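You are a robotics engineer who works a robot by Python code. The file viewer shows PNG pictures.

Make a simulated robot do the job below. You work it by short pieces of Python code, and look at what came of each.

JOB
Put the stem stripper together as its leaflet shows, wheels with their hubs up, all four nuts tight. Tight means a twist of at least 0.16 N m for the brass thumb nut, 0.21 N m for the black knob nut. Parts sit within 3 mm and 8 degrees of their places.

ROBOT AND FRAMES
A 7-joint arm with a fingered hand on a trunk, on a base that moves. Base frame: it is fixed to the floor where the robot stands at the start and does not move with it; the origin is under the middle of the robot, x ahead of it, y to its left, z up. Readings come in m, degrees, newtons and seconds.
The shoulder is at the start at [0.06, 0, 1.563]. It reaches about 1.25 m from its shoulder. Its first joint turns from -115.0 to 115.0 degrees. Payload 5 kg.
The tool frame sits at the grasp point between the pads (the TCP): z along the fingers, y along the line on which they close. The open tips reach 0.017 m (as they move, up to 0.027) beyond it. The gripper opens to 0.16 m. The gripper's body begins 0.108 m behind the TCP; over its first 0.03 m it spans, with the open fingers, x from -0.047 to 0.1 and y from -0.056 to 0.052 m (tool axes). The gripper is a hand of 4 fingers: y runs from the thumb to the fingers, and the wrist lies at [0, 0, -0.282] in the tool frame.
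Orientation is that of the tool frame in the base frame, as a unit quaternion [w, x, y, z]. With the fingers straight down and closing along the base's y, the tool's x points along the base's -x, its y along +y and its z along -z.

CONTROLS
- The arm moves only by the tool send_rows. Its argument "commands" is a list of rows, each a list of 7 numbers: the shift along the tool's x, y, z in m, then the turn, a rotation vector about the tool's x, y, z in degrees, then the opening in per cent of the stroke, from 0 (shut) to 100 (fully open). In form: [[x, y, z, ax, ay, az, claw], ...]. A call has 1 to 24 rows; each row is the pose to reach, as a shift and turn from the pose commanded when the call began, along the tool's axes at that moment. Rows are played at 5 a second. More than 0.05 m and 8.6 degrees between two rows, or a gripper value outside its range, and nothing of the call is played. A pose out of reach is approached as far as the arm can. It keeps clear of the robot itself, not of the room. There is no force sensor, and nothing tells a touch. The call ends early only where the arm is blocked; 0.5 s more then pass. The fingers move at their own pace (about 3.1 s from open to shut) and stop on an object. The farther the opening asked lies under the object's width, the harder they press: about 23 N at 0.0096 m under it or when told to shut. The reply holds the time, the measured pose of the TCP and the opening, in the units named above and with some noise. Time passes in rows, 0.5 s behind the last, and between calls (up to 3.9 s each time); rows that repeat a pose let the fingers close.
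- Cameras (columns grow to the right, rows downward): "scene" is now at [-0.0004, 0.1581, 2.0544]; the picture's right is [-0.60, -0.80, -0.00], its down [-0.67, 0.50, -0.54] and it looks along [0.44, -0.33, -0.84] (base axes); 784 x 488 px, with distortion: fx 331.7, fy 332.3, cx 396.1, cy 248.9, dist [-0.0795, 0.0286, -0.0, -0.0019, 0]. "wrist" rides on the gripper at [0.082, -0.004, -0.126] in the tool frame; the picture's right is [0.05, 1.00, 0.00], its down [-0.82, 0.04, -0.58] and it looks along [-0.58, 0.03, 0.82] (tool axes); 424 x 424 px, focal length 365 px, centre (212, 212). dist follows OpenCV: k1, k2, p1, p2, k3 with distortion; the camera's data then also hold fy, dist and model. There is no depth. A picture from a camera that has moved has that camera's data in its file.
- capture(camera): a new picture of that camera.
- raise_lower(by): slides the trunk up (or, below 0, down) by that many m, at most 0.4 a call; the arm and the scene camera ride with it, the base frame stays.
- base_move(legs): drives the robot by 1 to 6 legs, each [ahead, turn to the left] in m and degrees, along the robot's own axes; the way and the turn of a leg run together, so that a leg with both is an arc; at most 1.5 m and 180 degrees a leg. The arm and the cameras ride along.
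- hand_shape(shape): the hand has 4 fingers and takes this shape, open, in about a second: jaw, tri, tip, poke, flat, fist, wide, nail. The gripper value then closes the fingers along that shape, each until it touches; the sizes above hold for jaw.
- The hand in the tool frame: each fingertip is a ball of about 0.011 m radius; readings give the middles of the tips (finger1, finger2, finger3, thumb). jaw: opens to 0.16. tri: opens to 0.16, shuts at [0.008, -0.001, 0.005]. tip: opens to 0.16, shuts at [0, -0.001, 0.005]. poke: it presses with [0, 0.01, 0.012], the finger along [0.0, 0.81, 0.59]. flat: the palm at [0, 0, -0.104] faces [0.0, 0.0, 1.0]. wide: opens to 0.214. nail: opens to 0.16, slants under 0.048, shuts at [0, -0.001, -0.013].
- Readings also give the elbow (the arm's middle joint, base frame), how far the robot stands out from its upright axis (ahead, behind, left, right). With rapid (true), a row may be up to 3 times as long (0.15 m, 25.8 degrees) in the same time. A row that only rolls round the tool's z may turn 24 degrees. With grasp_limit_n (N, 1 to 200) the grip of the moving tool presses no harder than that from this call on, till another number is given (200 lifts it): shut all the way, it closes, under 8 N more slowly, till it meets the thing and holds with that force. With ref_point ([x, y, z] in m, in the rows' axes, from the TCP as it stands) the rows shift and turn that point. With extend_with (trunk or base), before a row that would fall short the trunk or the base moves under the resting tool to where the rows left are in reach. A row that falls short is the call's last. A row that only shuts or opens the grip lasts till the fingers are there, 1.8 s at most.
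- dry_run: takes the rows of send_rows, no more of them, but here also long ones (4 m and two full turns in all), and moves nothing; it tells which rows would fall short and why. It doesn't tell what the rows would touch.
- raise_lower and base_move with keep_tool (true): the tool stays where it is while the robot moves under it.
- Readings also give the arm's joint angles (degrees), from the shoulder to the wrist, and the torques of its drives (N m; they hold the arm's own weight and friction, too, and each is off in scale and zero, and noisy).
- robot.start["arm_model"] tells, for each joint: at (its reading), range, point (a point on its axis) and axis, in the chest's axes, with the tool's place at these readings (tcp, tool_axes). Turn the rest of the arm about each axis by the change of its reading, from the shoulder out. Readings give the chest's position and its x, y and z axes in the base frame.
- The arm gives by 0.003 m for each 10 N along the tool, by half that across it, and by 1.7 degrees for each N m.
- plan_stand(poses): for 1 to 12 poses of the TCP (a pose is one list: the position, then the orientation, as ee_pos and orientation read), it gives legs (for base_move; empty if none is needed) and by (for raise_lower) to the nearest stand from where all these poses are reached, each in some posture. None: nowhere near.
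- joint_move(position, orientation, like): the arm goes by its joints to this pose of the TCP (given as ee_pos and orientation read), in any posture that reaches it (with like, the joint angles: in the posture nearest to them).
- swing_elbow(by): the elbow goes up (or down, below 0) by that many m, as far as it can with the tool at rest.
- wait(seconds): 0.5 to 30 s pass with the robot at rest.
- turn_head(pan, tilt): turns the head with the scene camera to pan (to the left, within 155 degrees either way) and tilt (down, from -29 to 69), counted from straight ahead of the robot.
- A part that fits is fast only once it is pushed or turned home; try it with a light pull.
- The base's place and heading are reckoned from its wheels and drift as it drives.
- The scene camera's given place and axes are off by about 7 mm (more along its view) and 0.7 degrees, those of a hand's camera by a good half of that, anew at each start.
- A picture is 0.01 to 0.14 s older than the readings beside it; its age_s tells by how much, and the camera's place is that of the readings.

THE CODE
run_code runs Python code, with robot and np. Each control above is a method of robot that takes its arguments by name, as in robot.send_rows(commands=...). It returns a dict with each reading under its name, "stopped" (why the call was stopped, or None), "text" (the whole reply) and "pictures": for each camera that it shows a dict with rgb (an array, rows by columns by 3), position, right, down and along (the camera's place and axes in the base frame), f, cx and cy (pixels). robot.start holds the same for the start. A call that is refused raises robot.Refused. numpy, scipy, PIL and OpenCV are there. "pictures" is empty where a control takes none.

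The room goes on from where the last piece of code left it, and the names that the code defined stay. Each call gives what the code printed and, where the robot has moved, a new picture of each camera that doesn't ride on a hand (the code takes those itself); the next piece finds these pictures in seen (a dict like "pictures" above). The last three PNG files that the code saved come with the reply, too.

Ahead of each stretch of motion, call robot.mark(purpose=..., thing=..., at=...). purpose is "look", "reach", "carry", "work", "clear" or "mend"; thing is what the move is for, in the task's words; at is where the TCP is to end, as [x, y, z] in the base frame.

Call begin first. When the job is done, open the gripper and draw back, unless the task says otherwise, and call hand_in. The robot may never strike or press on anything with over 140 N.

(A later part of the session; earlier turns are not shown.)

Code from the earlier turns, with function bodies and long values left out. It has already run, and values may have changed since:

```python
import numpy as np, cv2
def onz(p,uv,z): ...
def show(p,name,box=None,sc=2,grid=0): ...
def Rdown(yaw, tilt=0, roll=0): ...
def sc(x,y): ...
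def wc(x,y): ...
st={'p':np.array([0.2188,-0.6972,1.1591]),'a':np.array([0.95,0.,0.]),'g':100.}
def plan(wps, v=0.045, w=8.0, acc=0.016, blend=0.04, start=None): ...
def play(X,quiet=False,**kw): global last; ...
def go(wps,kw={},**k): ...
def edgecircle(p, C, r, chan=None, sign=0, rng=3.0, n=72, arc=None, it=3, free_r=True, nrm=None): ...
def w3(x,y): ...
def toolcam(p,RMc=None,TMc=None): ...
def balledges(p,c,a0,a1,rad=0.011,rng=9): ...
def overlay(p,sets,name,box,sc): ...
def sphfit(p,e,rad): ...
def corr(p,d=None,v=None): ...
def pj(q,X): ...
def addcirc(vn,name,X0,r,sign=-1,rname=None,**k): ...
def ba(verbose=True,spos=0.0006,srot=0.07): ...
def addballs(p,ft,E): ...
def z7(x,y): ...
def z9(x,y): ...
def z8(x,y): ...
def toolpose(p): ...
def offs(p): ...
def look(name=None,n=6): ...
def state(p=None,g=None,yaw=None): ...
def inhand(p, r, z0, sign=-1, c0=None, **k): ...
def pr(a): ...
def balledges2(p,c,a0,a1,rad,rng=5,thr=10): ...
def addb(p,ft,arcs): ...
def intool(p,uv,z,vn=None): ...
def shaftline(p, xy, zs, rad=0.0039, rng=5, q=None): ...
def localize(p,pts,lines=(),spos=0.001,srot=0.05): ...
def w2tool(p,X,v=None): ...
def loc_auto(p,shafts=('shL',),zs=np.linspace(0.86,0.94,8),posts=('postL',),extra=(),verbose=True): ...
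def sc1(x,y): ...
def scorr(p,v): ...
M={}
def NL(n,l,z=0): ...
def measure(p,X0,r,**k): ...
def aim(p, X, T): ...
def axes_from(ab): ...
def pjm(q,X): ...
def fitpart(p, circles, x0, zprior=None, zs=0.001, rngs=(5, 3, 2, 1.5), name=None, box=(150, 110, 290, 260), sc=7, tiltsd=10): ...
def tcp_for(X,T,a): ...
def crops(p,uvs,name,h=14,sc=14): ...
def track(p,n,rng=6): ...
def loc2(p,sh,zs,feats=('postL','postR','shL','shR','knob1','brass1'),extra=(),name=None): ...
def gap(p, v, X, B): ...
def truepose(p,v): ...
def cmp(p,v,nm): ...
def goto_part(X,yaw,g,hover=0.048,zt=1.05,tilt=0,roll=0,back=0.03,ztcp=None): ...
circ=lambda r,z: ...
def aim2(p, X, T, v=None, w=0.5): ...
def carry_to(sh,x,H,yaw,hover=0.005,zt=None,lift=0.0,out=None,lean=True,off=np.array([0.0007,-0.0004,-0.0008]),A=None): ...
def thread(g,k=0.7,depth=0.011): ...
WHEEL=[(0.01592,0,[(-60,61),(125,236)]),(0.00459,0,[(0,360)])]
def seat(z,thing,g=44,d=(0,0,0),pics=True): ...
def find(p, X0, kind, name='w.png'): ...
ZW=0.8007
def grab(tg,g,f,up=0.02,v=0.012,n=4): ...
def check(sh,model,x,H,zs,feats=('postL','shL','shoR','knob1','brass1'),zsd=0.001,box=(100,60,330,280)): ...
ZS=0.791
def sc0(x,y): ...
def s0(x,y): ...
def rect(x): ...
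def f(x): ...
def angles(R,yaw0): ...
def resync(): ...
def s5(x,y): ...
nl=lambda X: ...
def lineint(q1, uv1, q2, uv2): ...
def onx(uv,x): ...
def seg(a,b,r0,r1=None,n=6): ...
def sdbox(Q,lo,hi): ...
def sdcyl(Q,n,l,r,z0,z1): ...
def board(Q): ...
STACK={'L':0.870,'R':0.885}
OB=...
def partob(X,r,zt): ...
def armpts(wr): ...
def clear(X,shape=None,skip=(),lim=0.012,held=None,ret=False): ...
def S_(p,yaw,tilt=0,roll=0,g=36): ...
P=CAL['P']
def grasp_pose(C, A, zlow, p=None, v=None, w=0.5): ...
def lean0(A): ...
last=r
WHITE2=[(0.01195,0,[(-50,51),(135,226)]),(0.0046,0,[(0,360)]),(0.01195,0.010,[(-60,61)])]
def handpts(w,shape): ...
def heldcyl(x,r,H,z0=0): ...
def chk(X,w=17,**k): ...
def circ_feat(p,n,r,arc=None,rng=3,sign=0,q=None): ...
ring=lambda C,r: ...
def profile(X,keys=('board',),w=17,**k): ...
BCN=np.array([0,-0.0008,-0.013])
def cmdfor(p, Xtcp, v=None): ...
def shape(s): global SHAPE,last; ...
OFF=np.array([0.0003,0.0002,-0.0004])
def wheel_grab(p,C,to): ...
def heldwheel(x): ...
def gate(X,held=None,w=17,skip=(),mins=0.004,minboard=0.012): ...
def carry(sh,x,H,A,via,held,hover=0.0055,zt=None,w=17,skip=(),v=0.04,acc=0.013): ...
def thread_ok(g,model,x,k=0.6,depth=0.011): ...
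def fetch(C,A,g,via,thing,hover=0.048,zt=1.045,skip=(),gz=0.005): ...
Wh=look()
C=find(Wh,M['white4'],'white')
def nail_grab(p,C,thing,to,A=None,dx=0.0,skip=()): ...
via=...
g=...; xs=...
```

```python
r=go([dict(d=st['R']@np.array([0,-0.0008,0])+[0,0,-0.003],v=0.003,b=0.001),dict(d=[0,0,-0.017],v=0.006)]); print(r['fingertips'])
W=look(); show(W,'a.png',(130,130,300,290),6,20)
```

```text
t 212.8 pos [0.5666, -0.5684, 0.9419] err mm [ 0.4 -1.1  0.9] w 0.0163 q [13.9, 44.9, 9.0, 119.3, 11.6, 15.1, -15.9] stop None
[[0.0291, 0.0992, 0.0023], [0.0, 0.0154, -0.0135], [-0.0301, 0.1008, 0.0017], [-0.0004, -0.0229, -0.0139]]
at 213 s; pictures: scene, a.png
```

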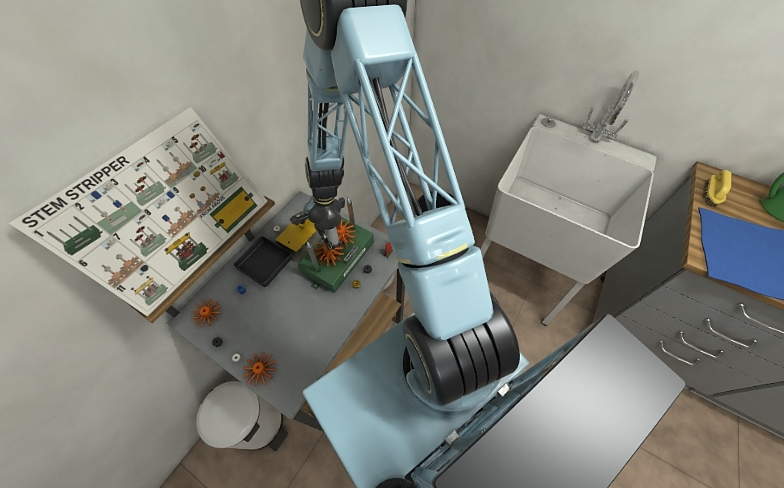

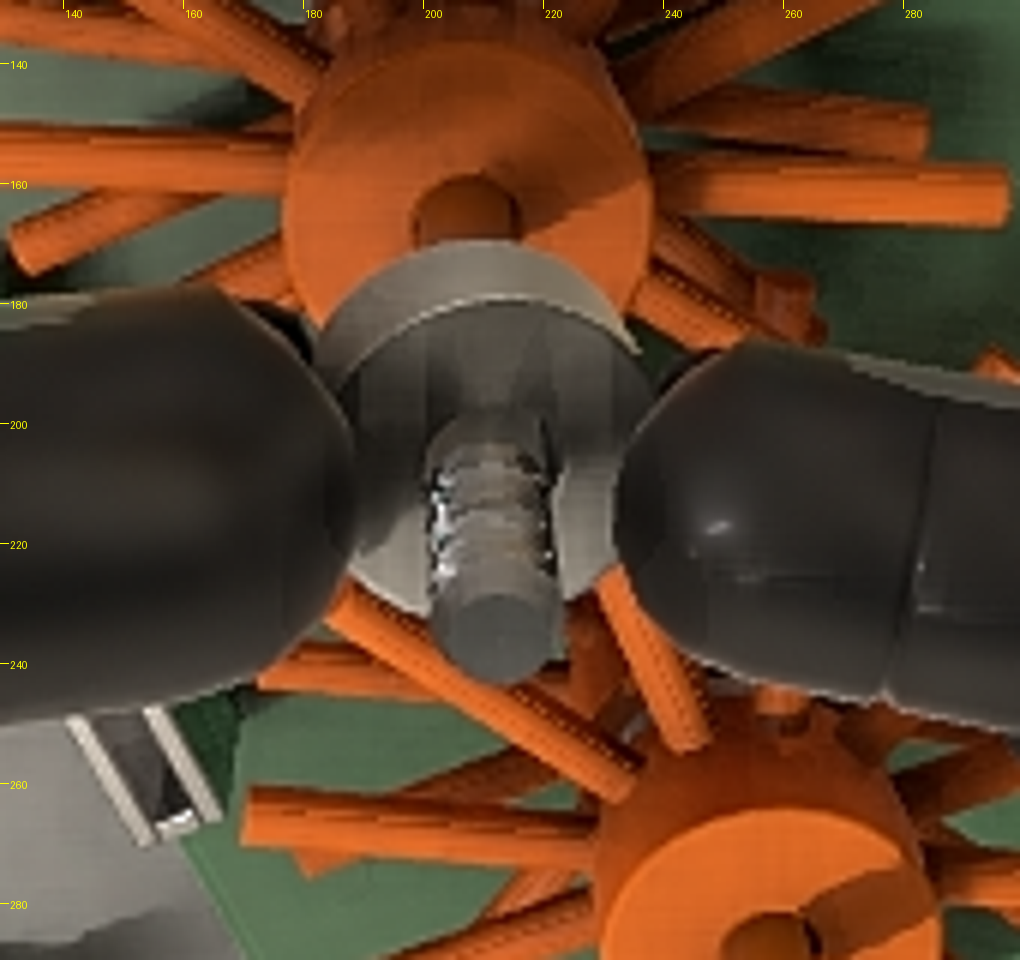

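```python
Wa,Wb=seat(0.905,'white spacer',g=34); STACK['L']=0.910
M['white5']=NL(0.7825,0.108,ZS); A5=[-21.5,0,1.5]
t5=M['white5']-Rdown(*A5)@BCN; t5[2]=ZS
clear(S_(np.r_[t5[:2],0.781],*A5,g=34),skip=('white5',),lim=0.02)
Wh=fetch(t5,A5,34,[dict(p=NL(0.675,-0.27,1.035),yaw=-125,b=0.04),dict(p=NL(0.69,0.05,1.0),yaw=-50,tilt=0,b=0.08),dict(p=NL(0.76,0.105,0.89),yaw=-21.5,b=0.04)],'white spacer',hover=0.034,zt=1.025,gz=-0.01)
C=find(Wh,M['white5'],'white'); print(offs(Wh))
```

```text
t 214.3 pos [0.5657, -0.5679, 0.9053] err mm [-0.5 -0.6  0.3] w 0.0148 q [14.2, 49.0, 9.2, 118.3, 11.3, 12.0, -16.4] stop None
t 216.7 pos [0.5673, -0.5678, 0.9033] err mm [ 1.1 -0.5 -1.7] w 0.0337 q [14.2, 49.1, 9.2, 118.2, 11.3, 12.0, -16.4] stop None
clear: table-th 0@0, board-neck 28@0
22 clear: shL-f2 12@0, board-neck 30@21
t 221.6 pos [0.7676, -0.1849, 0.8245] err mm [-0.4  0.7 -0.5] w 0.0338 q [-32.2, 59.3, 11.2, 108.7, -33.6, 14.4, -41.6] stop None
found [ 0.7696 -0.1891  0.791 ] from map [ 2.1 -2.4  0. ] r 4.55 11.97 rim-bore [-0.07  0.01  0.  ]
(array([0.0007, 0.0002, 0.001 ]), array([ 0.2185,  0.0847, -0.0151]))
at 222 s; pictures: scene, b.png, w.png
```

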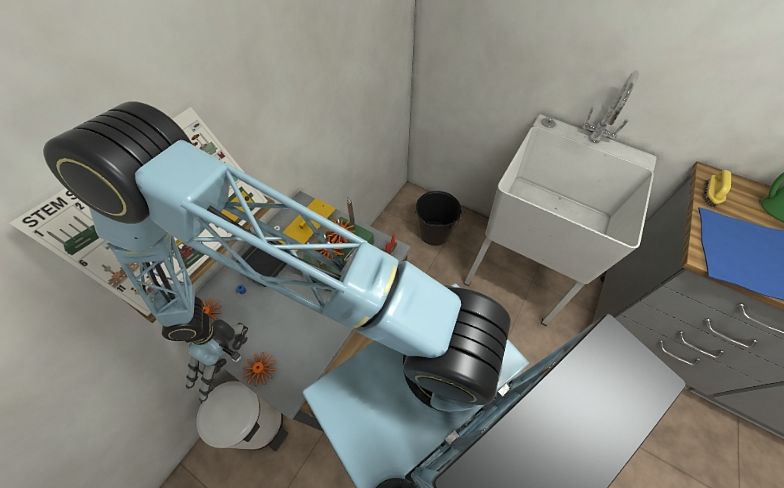

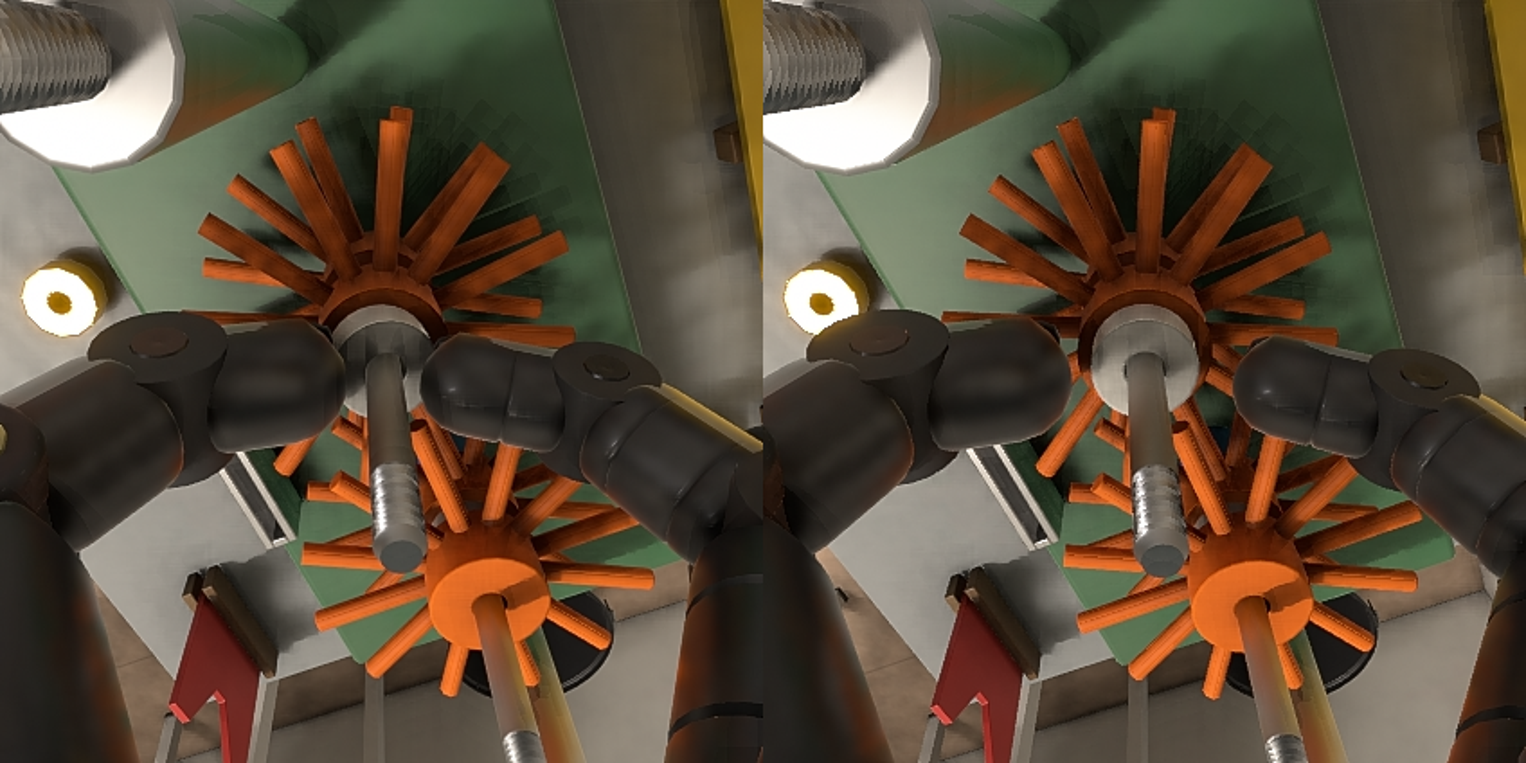

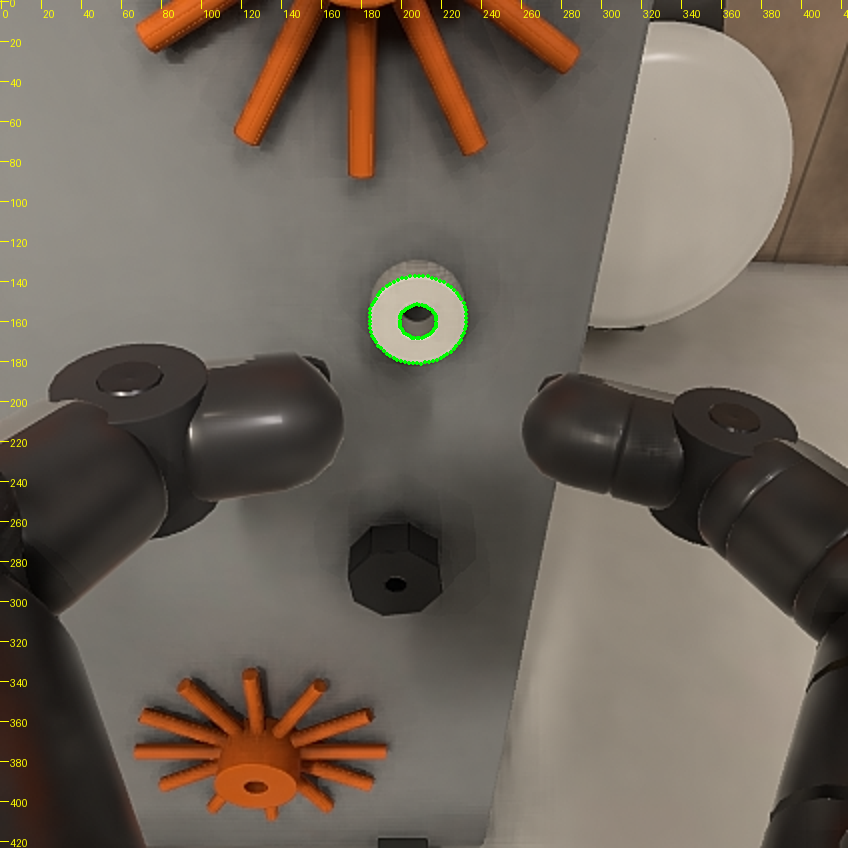

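```python
W5h=Wh; q=corr(Wh); print('knob2',nl(onz(q,wc(395.5,584.5),0.799)),'wheelF',nl(onz(q,wc(256,787),ZW)))
def nail_grab(p,C,thing,to,A=None,dx=0.0,skip=(),press=0.002,lift=0.03,minboard=0.008):
    A=st['a'] if A is None else A; R=Rdown(*A)
    T=C-R@(BCN+[dx,0,0]); T[2]=C[2]-0.0112; tg=cmdfor(p,T); tg[2]=0.3*tg[2]+0.7*(0.7798-OFF[2]); print(nl(tg))
    X=plan([dict(p=tg+[0,0,0.02],yaw=A[0],tilt=A[1],roll=A[2],v=0.014,b=0.005),dict(p=tg+[0,0,0.005],v=0.01,b=0.002),dict(p=tg,v=0.004)],acc=0.008)
    gate(X,skip=('table',)+skip,minboard=minboard,mins=0.002)
    Y=np.repeat(X[-1:],6,0); Y[:,6]=0; Y[:,2]-=np.array([0,0.4,0.8,1,1,1])*press
    r=play(np.vstack([X,Y]),grasp_limit_n=5); print(r['fingertips']); W0_=look()
    x0,_=fitpart(W0_,WHITE2,[0,-0.001,-0.0095]+lean0(st['a']),zprior=-0.0095,name='b.png',box=(150,140,280,270),sc=5)
    robot.mark(purpose='carry',thing=thing,at=list(map(float,to)))
    r=go([dict(d=[0,0,lift],v=0.008)],acc=0.008); print(r['fingertips']); W=look()
    x,a=fitpart(W,WHITE2,x0,zprior=-0.0095,zs=0.0005,name='a.png',box=(150,140,280,270),sc=5); return W,x
Wg,xs=nail_grab(Wh,C,'white spacer',[0.5375,-0.6336,0.917],skip=('white5',),press=0.0003)
```

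```text
knob2 n 0.8015 l 0.0690 z 0.7990 wheelF n 0.8459 l 0.0403 z 0.8007
n 0.7846 l 0.1074 z 0.7799
6 clear: board-neck 26@3
t 225.3 pos [0.7689, -0.1882, 0.7794] err mm [-0.3 -0.2 -0.2] w 0.0182 q [-33.4, 64.1, 9.2, 106.0, -34.3, 11.8, -41.1] stop None
[[0.0302, 0.1011, 0.0022], [0.0003, 0.0179, -0.012], [-0.0292, 0.1114, -0.004], [-0.0009, -0.0232, -0.0145]]
top [-1.54 -1.94 -9.58] lean [-1.3 -1.6] bottom [-1.77 -2.22  0.42] med 0.11 137 / 137
t 226.7 pos [0.7688, -0.1874, 0.8081] err mm [-0.4  0.6 -1.5] w 0.0182 q [-32.5, 61.0, 10.5, 107.7, -33.9, 13.6, -41.4] stop None
[[0.03, 0.1002, 0.0026], [0.0003, 0.0179, -0.012], [-0.0292, 0.1114, -0.004], [-0.0009, -0.0232, -0.0145]]
top [ -1.11  -1.94 -10.11] lean [-1.  -1.5] bottom [-1.29 -2.21 -0.12] med 0.11 136 / 137
at 227 s; pictures: scene, b.png, a.png
```

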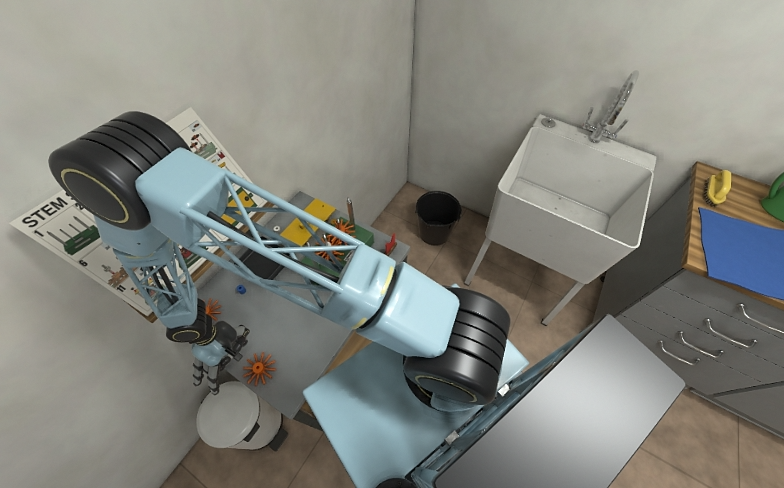

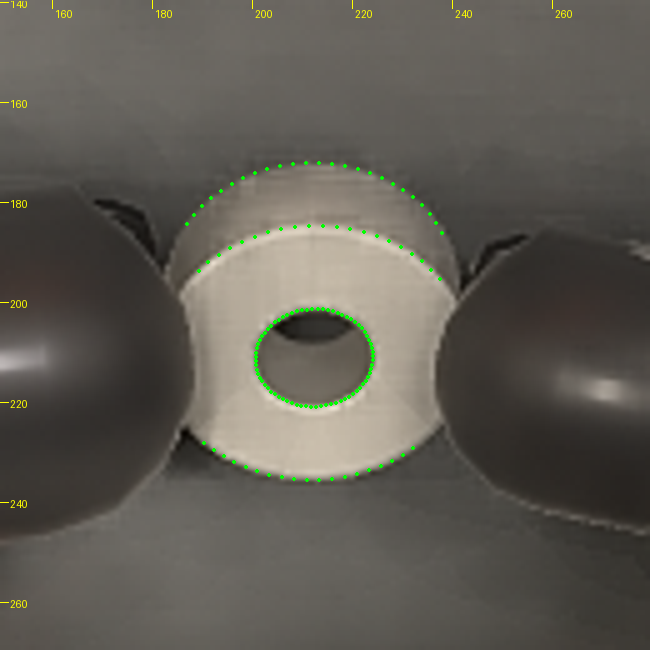

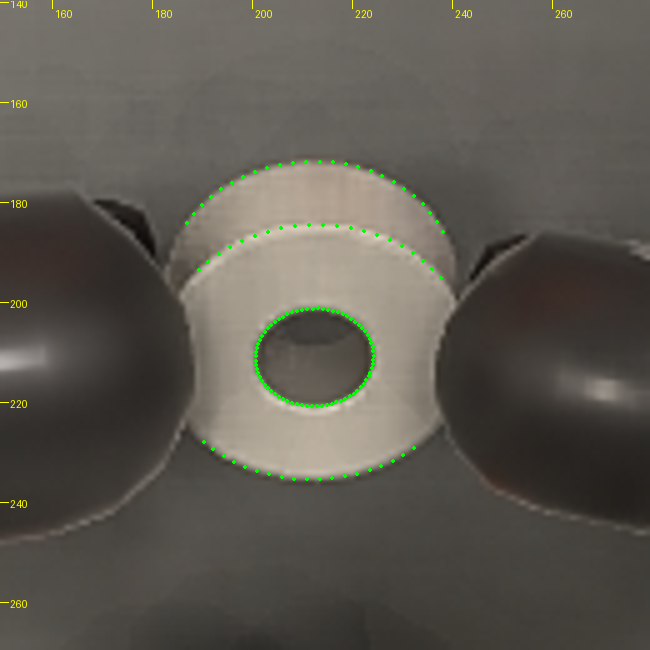

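```python
import inspect
OB.pop('white5',None)
A=[-111.5,-1,1.5]
held=heldcyl(xs,0.012,0.01)
a,_,_=axes_from(xs[3:]); B=xs[:3]+a*0.01
print(Rdown(*A)@a)
t=tcp_for(P['shR']+[0,0,0.0055],B,A)-OFF; print(t)
via=[dict(p=NL(0.76,0.105,0.87),b=0.03),dict(p=NL(0.68,0.05,1.05),yaw=-40,b=0.07),dict(p=NL(0.68,-0.30,1.05),yaw=-90,b=0.05)]
X=plan(via+[dict(p=np.r_[t[:2],1.035],yaw=A[0],tilt=A[1],roll=A[2],b=0.016),dict(p=t+[0,0,0.015],v=0.02,b=0.005),dict(p=t,v=0.008)],v=0.04,acc=0.013)
b=chk(X,w=22,held=held,lim=0.03)
profile(X,w=22,held=held)
```

```text
[-0.0007 -0.0001 -1.    ]
[ 0.5396 -0.6335  0.978 ]
24 clear: shR-held 8@23, board-f1 29@17
board [32, 47, 59, 66, 82, 98, 100, 97, 91, 82, 74, 66, 60, 55, 51, 45, 40, 28, 44, 63, 68, 71, 74, 77]
at 227 s; pictures: none, as the robot has not moved
```

```python
robot.mark(purpose='carry',thing='white spacer',at=[float(t[0]),float(t[1]),0.9175])
r=carry(P['shR'],xs,0.01,A,via,held,zt=1.035,w=22)
W,x,g=check('shR',WHITE2,xs,0.01,np.arange(0.925,0.952,0.003),feats=('shoR','knob1'),box=(130,120,300,290))
```

```text
24 clear: shR-held 8@23, board-f1 29@17
t 231.9 pos [0.5401, -0.633, 0.9771] err mm [ 0.5  0.5 -0.9] w 0.0181 q [12.0, 42.1, 3.9, 114.8, -2.5, 22.4, -29.3] stop None
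top [ -1.05  -1.83 -10.67] lean [ 0.4 -2.3] bottom [-0.99 -2.24 -0.68] med 0.19 135 / 137
loc [('knob1', 0.95)] [8] [-0.3  0.1 -0.1] res 1.3
shR true-cmd [ 0.3  0.5 -0.5] cam-true [0.3 0.  0.1] ee-true [ 0.   0.2 -0.4] rot cam-cmd [ 0.08 -0.06  0.3 ]
gap mm [-0.21 -0.45 -5.92]
at 232 s; pictures: scene, a.png, w.png
```

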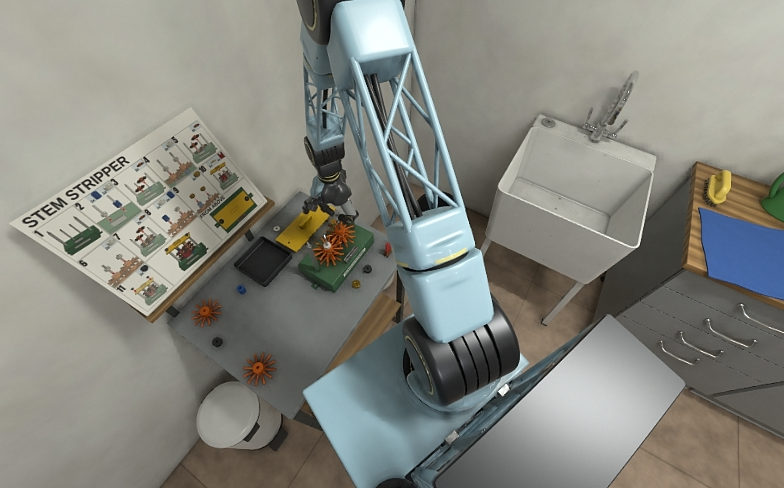

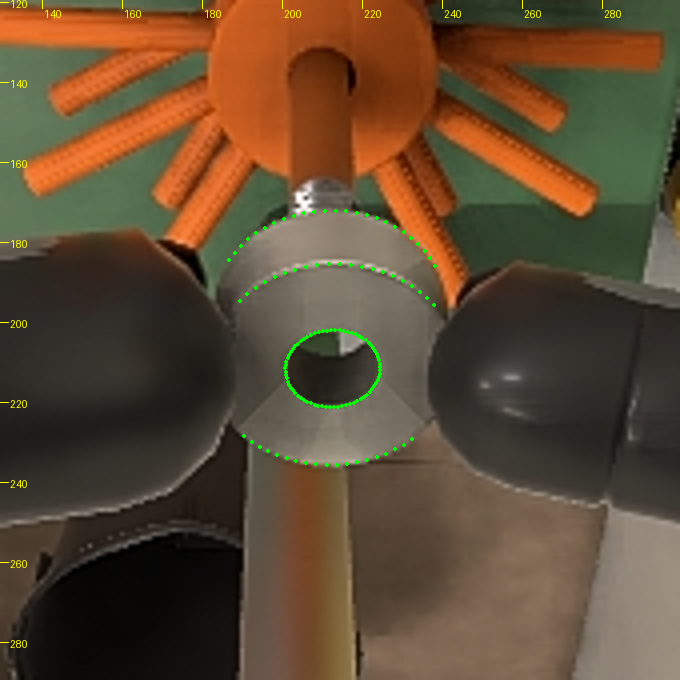

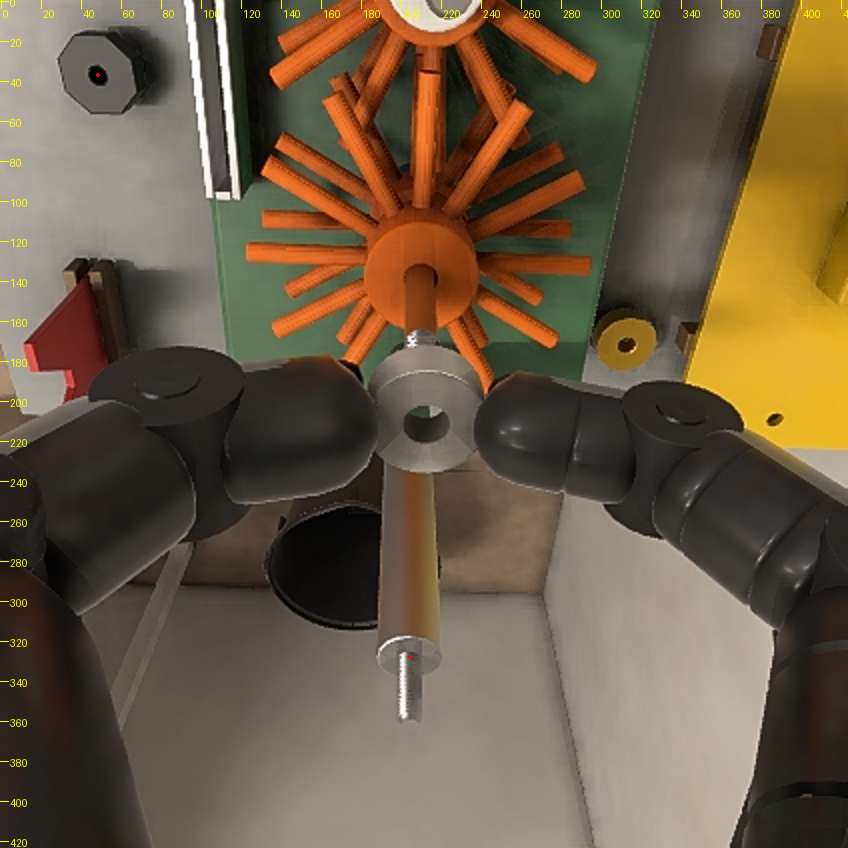

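```python
x2=thread_ok(g,WHITE2,x,k=0.6,depth=0.011)
Wa,Wb=seat(0.9175,'white spacer',g=34); STACK['R']=0.925
```

```text
t 233.4 pos [0.5401, -0.6335, 0.9597] err mm [ 0.7  0.3 -1.4] w 0.0179 q [11.9, 44.0, 3.8, 114.3, -2.7, 21.0, -29.3] stop None
top [ -0.82  -2.1  -11.08] lean [ 0.3 -1.1] bottom [-0.77 -2.29 -1.08] med 0.17 123 / 137
moved px 0.7 z err -1.4
t 235.1 pos [0.541, -0.6353, 0.9161] err mm [ 1.6 -1.5 -1.4] w 0.017 q [11.6, 48.6, 3.4, 113.2, -3.0, 17.6, -29.1] stop None
t 236.8 pos [0.5412, -0.6354, 0.9165] err mm [ 1.8 -1.6 -1. ] w 0.034 q [11.6, 48.5, 3.4, 113.2, -3.0, 17.6, -29.1] stop None
at 237 s; pictures: scene, a.png, b.png
```

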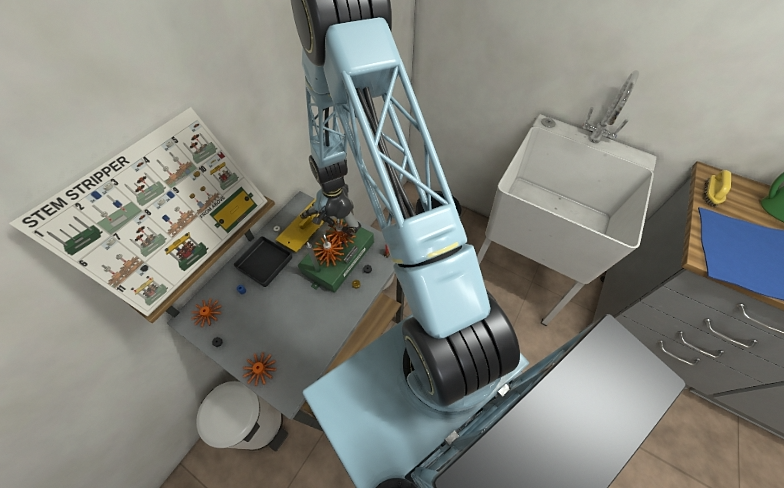

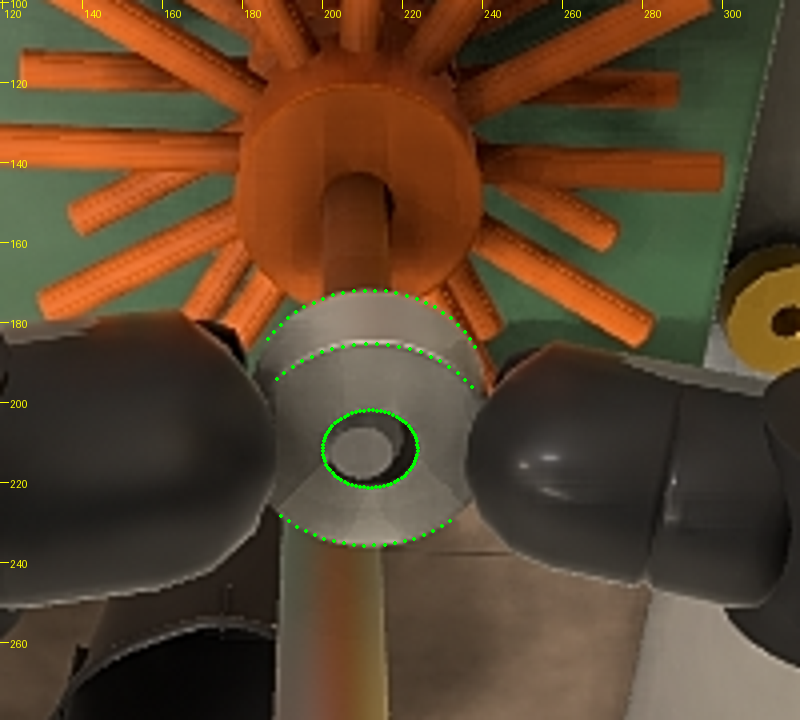

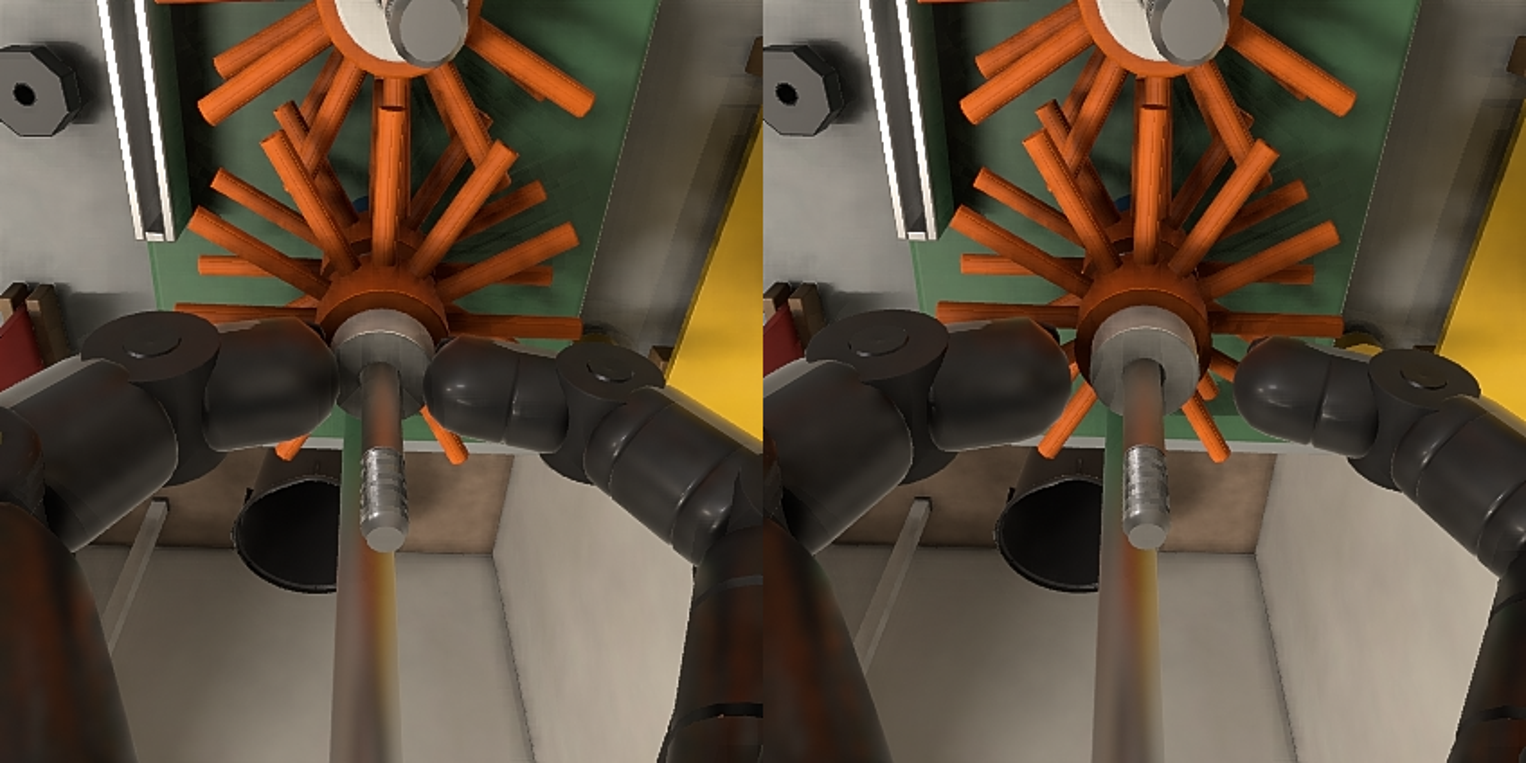

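```python
print({k:np.round(v,4) for k,v in M.items()})
C=np.r_[M['wheelE'][:2],ZW]; nl(C)
X1=plan([dict(p=np.r_[st['p'][:2]+[0.001,-0.001],0.985],v=0.03,b=0.01),dict(p=np.r_[st['p'][:2],1.045])])
chk(X1,skip=('stackR',),lim=0.02)
s1=dict(p=X1[-1,:3],a=X1[-1,3:6],g=100.)
clear(S_(s1['p'],*s1['a'],g=160),shape='tip',lim=0.03)
A=[-130,0,0]
X2=plan([dict(p=NL(0.68,-0.27,1.055),g=130,b=0.04),dict(p=NL(0.68,-0.05,1.03),yaw=-125,g=70,b=0.08),dict(p=C+[0,0,0.09],yaw=A[0],tilt=0,roll=0,g=44,b=0.03),dict(p=C+[0,0,0.048],v=0.015)],start=s1)
chk(X2,shape='tip',lim=0.03); print(X2[:,6].round())
```

```text
{'blue1': array([ 0.6916, -0.3886,  0.806 ]), 'blue2': array([ 0.8462, -0.4081,  0.806 ]), 'white3': array([ 0.75  , -0.3496,  0.791 ]), 'white4': array([ 0.7881, -0.2926,  0.791 ]), 'white5': array([ 0.7675, -0.1867,  0.791 ]), 'white6': array([ 0.6808, -0.5616,  0.791 ]), 'white2': array([ 0.821 , -0.6804,  0.791 ]), 'wheelA': array([ 0.6055, -0.3841,  0.801 ]), 'wheelB': array([ 0.507, -0.331,  0.801]), 'wheelC': array([ 0.6453, -0.2705,  0.8007]), 'wheelD': array([ 0.5408, -0.2279,  0.8007]), 'wheelE': array([ 0.6866, -0.1698,  0.801 ]), 'wheelF': array([ 0.9329, -0.3091,  0.801 ]), 'knob2': array([ 0.8475, -0.2217,  0.799 ]), 'brass2': array([ 0.6081, -0.7486,  0.795 ]), 'tray1': array([ 0.9107, -0.4949,  0.8   ]), 'tray2': array([ 0.8555, -0.6285,  0.8   ]), 'tray3': array([ 0.7151, -0.5679,  0.8   ]), 'tray4': array([ 0.7662, -0.4337,  0.8   ]), 'cov1': array([ 0.8016, -0.6257,  0.799 ]), 'cov2': array([ 0.7112, -0.8496,  0.799 ]), 'cov3': array([ 0.6162, -0.8062,  0.799 ]), 'cov4': array([ 0.7038, -0.5855,  0.799 ]), 'baseBL': array([ 0.6629, -0.5138,  0.841 ]), 'baseFL': array([ 0.5237, -0.457 ,  0.841 ]), 'baseFR': array([ 0.4374, -0.6854,  0.841 ]), 'brass1': array([ 0.461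 , -0.4999,  0.7957]), 'knob1': array([ 0.4342, -0.5639,  0.799 ])}
6 clear: shR-th 11@1, board-f1 63@5
clear: board-f1 63@0
16 clear: board-f1 30@1
[98. 93. 87. 80. 73. 65. 58. 50. 44. 39. 35. 32. 29. 28. 28. 28.]
at 237 s; pictures: none, as the robot has not moved
```

```python
play(X1); shape('tip')
robot.mark(purpose='reach',thing='wheel',at=[float(C[0]),float(C[1]),0.806])
play(X2); W=look('WE'); CE=find(W,C,'wheel'); print(last['fingertips'])
```

```text
t 238.6 pos [0.5406, -0.636, 1.0427] err mm [ 1.2 -2.2 -2.3] w 0.034 q [12.8, 35.6, 4.8, 115.1, -2.4, 28.6, -29.3] stop None
t 243.3 pos [0.6884, -0.169, 0.8473] err mm [ 1.8  0.8 -1.4] w 0.0454 q [-45.2, 53.7, -1.6, 121.2, 14.6, 5.0, 26.0] stop None
found [ 0.686  -0.1692  0.8007] from map [-0.6  0.6  0. ] r 4.53 15.85 rim-bore [-0.02  0.11  0.  ]
[[0.0304, 0.1266, -0.0144], [-0.0006, 0.0319, 0.0051], [-0.0304, 0.1249, -0.0153], [-0.0004, -0.0351, 0.004]]
at 243 s; pictures: scene, w.png
```

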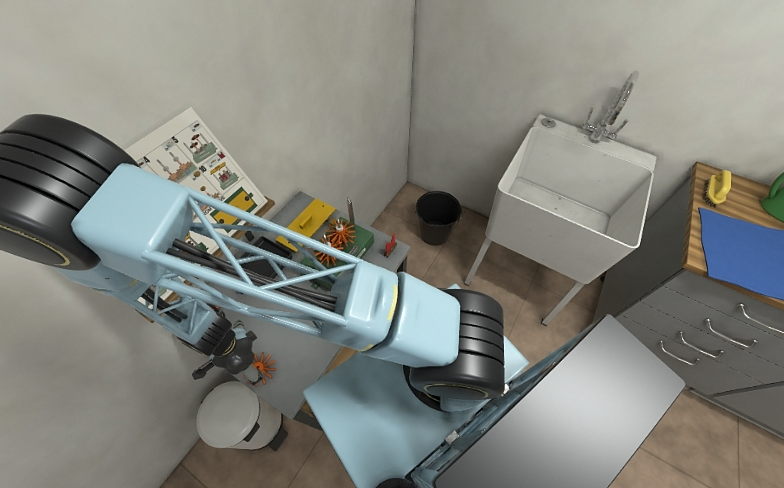

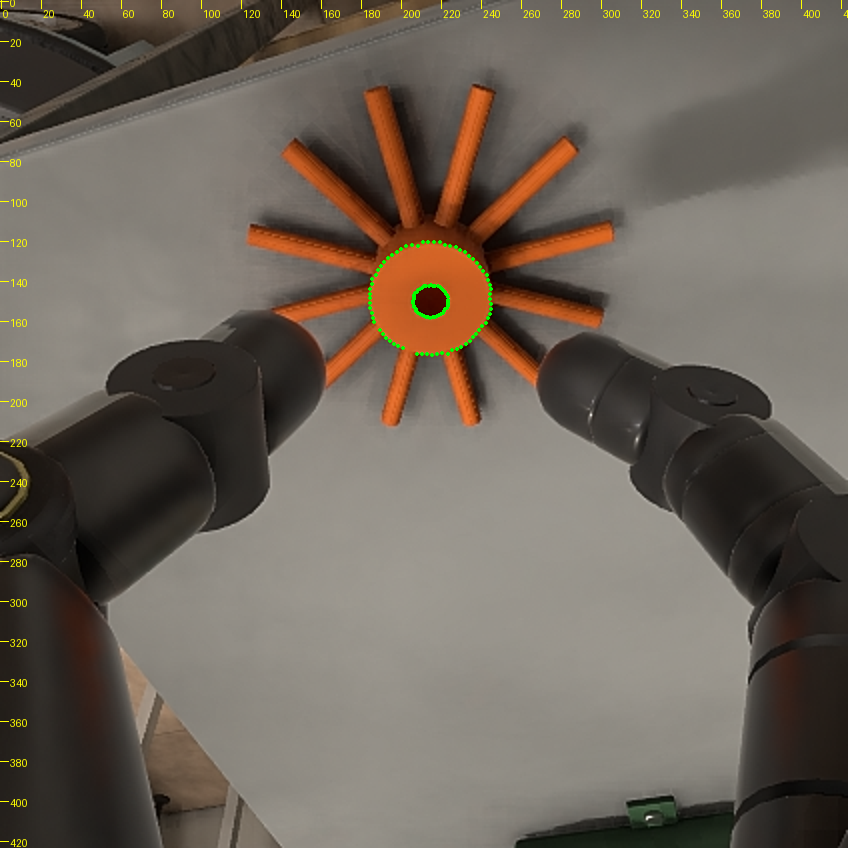

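```python
W,xw=wheel_grab(W,CE,[P['shL'][0],P['shL'][1],0.9375]); print(last['grip_width'])
```

```text
n 0.7001 l 0.0931 z 0.8062
t 246.5 pos [0.6873, -0.1699, 0.806] err mm [ 1.9  0.5 -0.2] w 0.0272 q [-44.2, 58.5, -0.6, 119.1, 14.5, 2.1, 25.6] stop None
[[0.0307, 0.0966, 0.0033], [0.0001, 0.0222, 0.0053], [-0.0304, 0.096, 0.0039], [-0.0002, -0.0257, 0.0043]]
top [-1.41 -1.3   6.71] lean [-0.6  1.2] bottom [-1.41 -1.3   6.71] med 0.13 118 / 120
t 247.5 pos [0.6865, -0.1702, 0.8267] err mm [1.1 0.2 0.5] w 0.0269 q [-44.5, 56.1, -1.0, 120.4, 14.6, 3.2, 25.7] stop None
[[0.0305, 0.0965, 0.004], [0.0001, 0.0222, 0.0053], [-0.0308, 0.0947, 0.0049], [-0.0002, -0.0257, 0.0043]]
top [-1.77 -1.43  7.41] lean [-0.3  1.4] bottom [-1.77 -1.43  7.41] med 0.12 119 / 120
0.0269
at 248 s; pictures: scene, a.png
```

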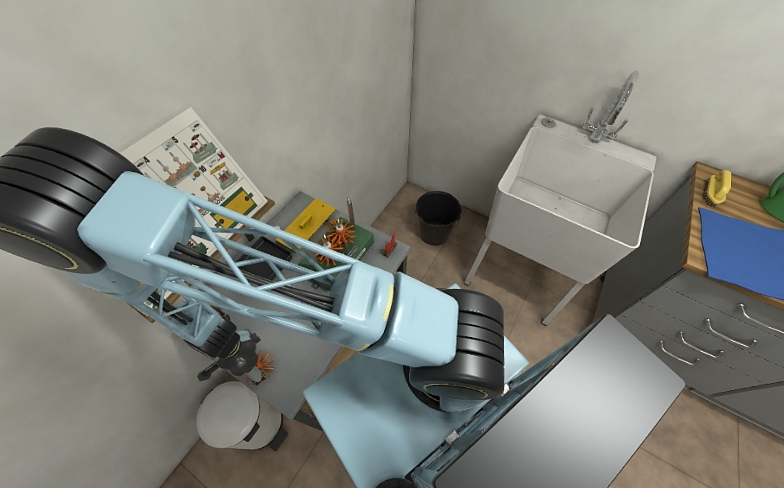

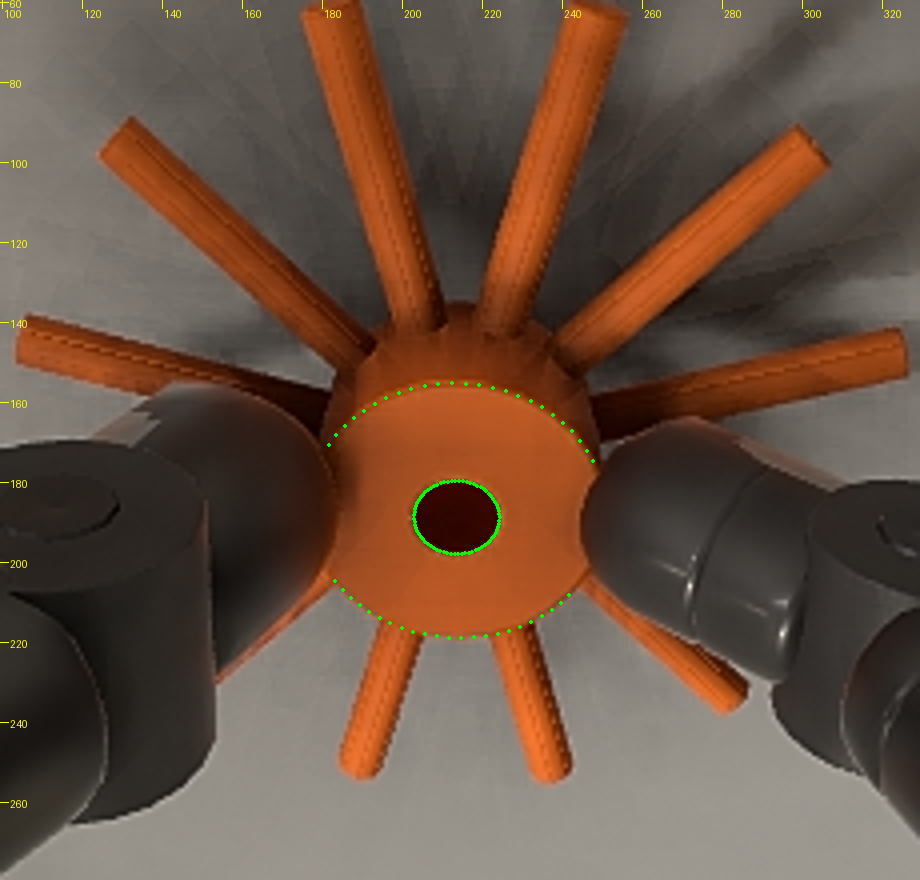

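```python
W2=look(); xw2,_=fitpart(W2,WHEEL,xw,zprior=xw[2],zs=0.003)
tc=corr(toolcam(W)); print(pj(tc,xw[:3]),pj(tc,xw2[:3]))
OB.pop('wheelE',None)
held=heldwheel(xw)
A=[-137,0,0]
a,_,_=axes_from(xw[3:]); 
for A in ([-137,0,0],[-137,0,-1.3],[-137,0,1.3]): print(A,Rdown(*A)@a)
```

```text
top [-1.81 -1.43  7.46] lean [-0.1  1.2] bottom [-1.81 -1.43  7.46] med 0.11 119 / 120
[213.7124 189.0151] [213.7107 189.0381]
[-137, 0, 0] [ 0.0135 -0.021  -0.9997]
[-137, 0, -1.3] [-0.002  -0.0044 -1.    ]
[-137, 0, 1.3] [ 0.0289 -0.0376 -0.9989]
at 248 s; pictures: none, as the robot has not moved
```

```python
A=[-137,0,-1.0]
via=[dict(p=NL(0.695,0.09,0.92),b=0.05),dict(p=NL(0.68,-0.08,1.064),yaw=-134,b=0.08),dict(p=NL(0.695,-0.26,1.064),yaw=-137,b=0.03)]
r=carry(P['shL'],xw2,0.02,A,via,held,w=27,zt=1.062)
W,x,g=check('shL',WHEEL,xw2,0.02,[],feats=('postL','shoR','knob1','brass1'),zsd=0.002)
```

```text
20 clear: postL-held 9@18, shL-held 10@19, shR-held 19@19, board-f1 26@13
t 251.9 pos [0.5674, -0.5683, 1.0025] err mm [ 1.6 -1.3 -2.9] w 0.0269 q [-3.7, 38.2, -6.5, 118.6, 10.1, 24.5, -7.7] stop None
top [-1.54 -1.43  7.27] lean [-0.7  0.9] bottom [-1.54 -1.43  7.27] med 0.11 118 / 120
loc [('postL', 0.82), ('shoR', 0.87), ('knob1', 0.94), ('brass1', 0.95)] [] [-0.4  0.8  0.1] res 0.7
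shL true-cmd [ 1.7 -0.6 -2.4] cam-true [ 0.7 -0.6 -0.1] ee-true [ 0.2  0.  -0.5] rot cam-cmd [-0.07 -0.21  0.34]
gap mm [-1.17  1.34 -3.64]
at 252 s; pictures: scene, a.png, w.png
```

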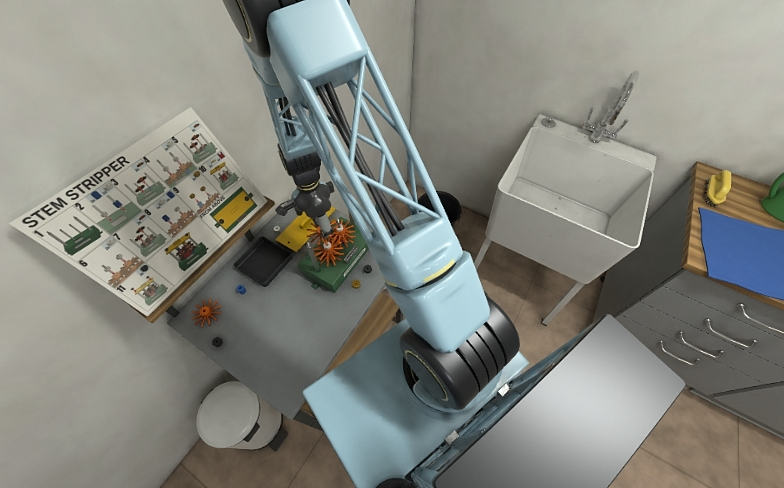

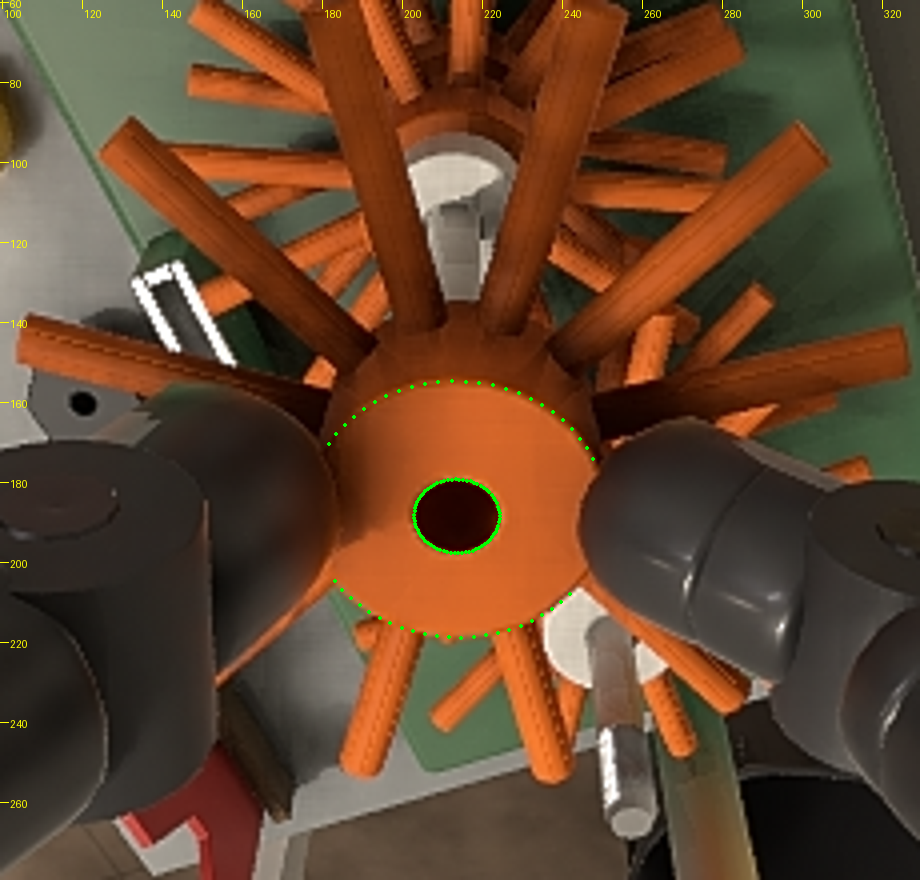

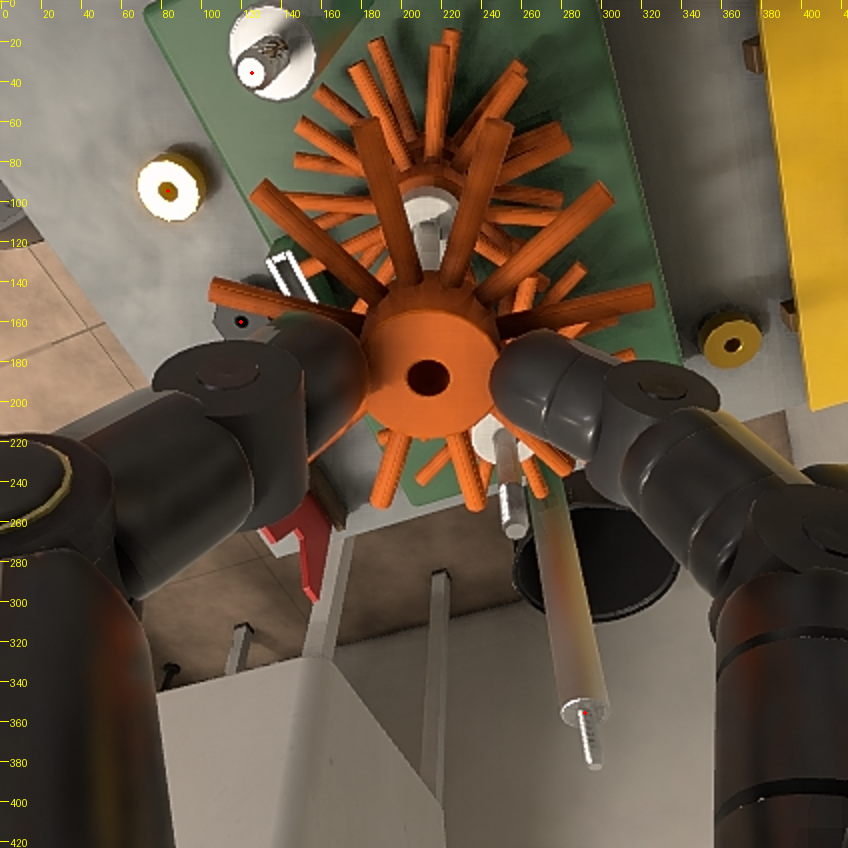

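```python
x2=thread_ok(g,WHEEL,x,k=0.8,depth=0.008)
```

```text
t 253.3 pos [0.5654, -0.5661, 0.9931] err mm [ 0.5 -0.2 -0.7] w 0.0269 q [-3.4, 39.1, -6.2, 118.8, 10.2, 23.3, -7.9] stop None
top [-1.63 -1.44  7.4 ] lean [-0.6 -0.3] bottom [-1.63 -1.44  7.4 ] med 0.11 119 / 120
moved px 0.0 z err -0.7
at 253 s; pictures: scene, a.png
```

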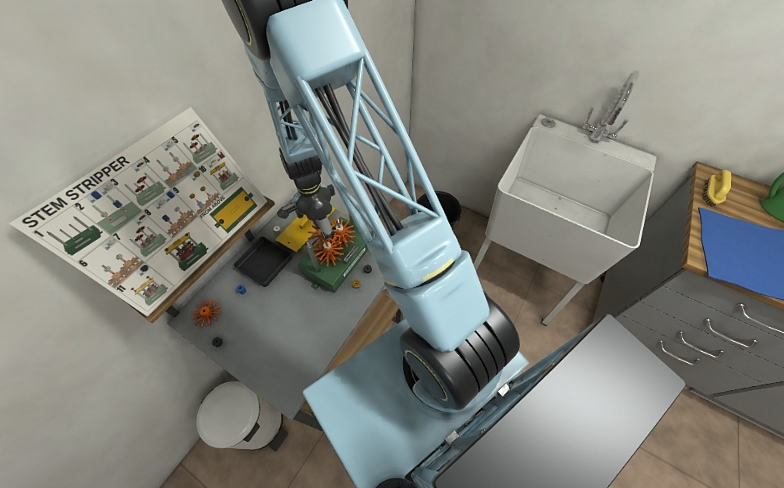

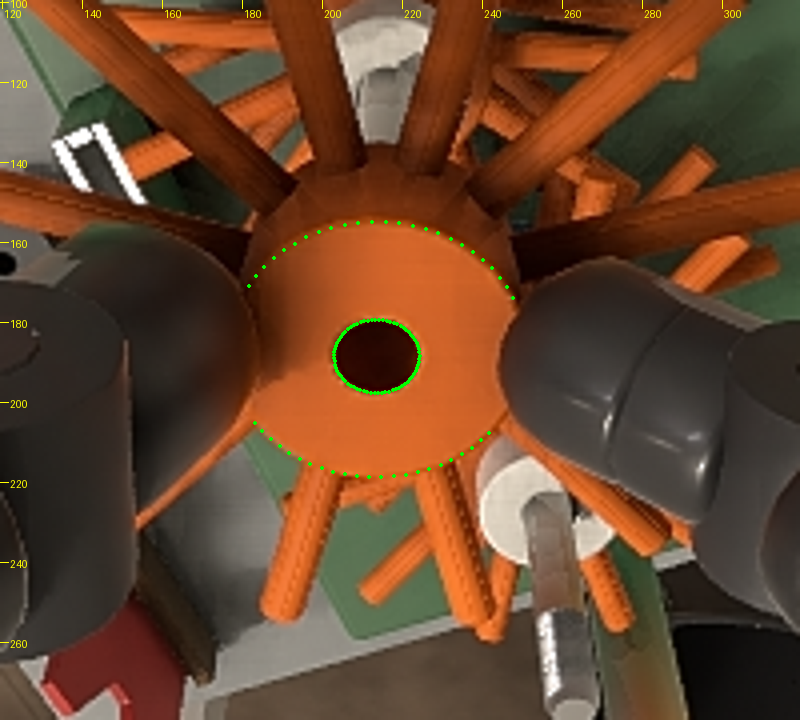

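```python
Xs=np.array([np.r_[st['p'][:2],z,st['a'],44/1.6] for z in np.arange(0.9385,0.995,0.008)]); clear(Xs,skip=('stackL',),lim=0.02)
Wa,Wb=seat(0.939,'wheel',g=44); STACK['L']=0.930
```

```text
clear: stackR-f2 15@0, shL-f2 18@0, board-f1 47@7
t 255.2 pos [0.5645, -0.5677, 0.9383] err mm [-0.4 -1.8 -0.7] w 0.0266 q [-2.1, 45.0, -4.6, 117.8, 10.8, 18.4, -8.6] stop None
t 256.9 pos [0.5647, -0.5676, 0.9386] err mm [-0.2 -1.7 -0.4] w 0.0433 q [-2.1, 44.9, -4.6, 117.8, 10.8, 18.4, -8.6] stop None
at 257 s; pictures: scene, b.png
```

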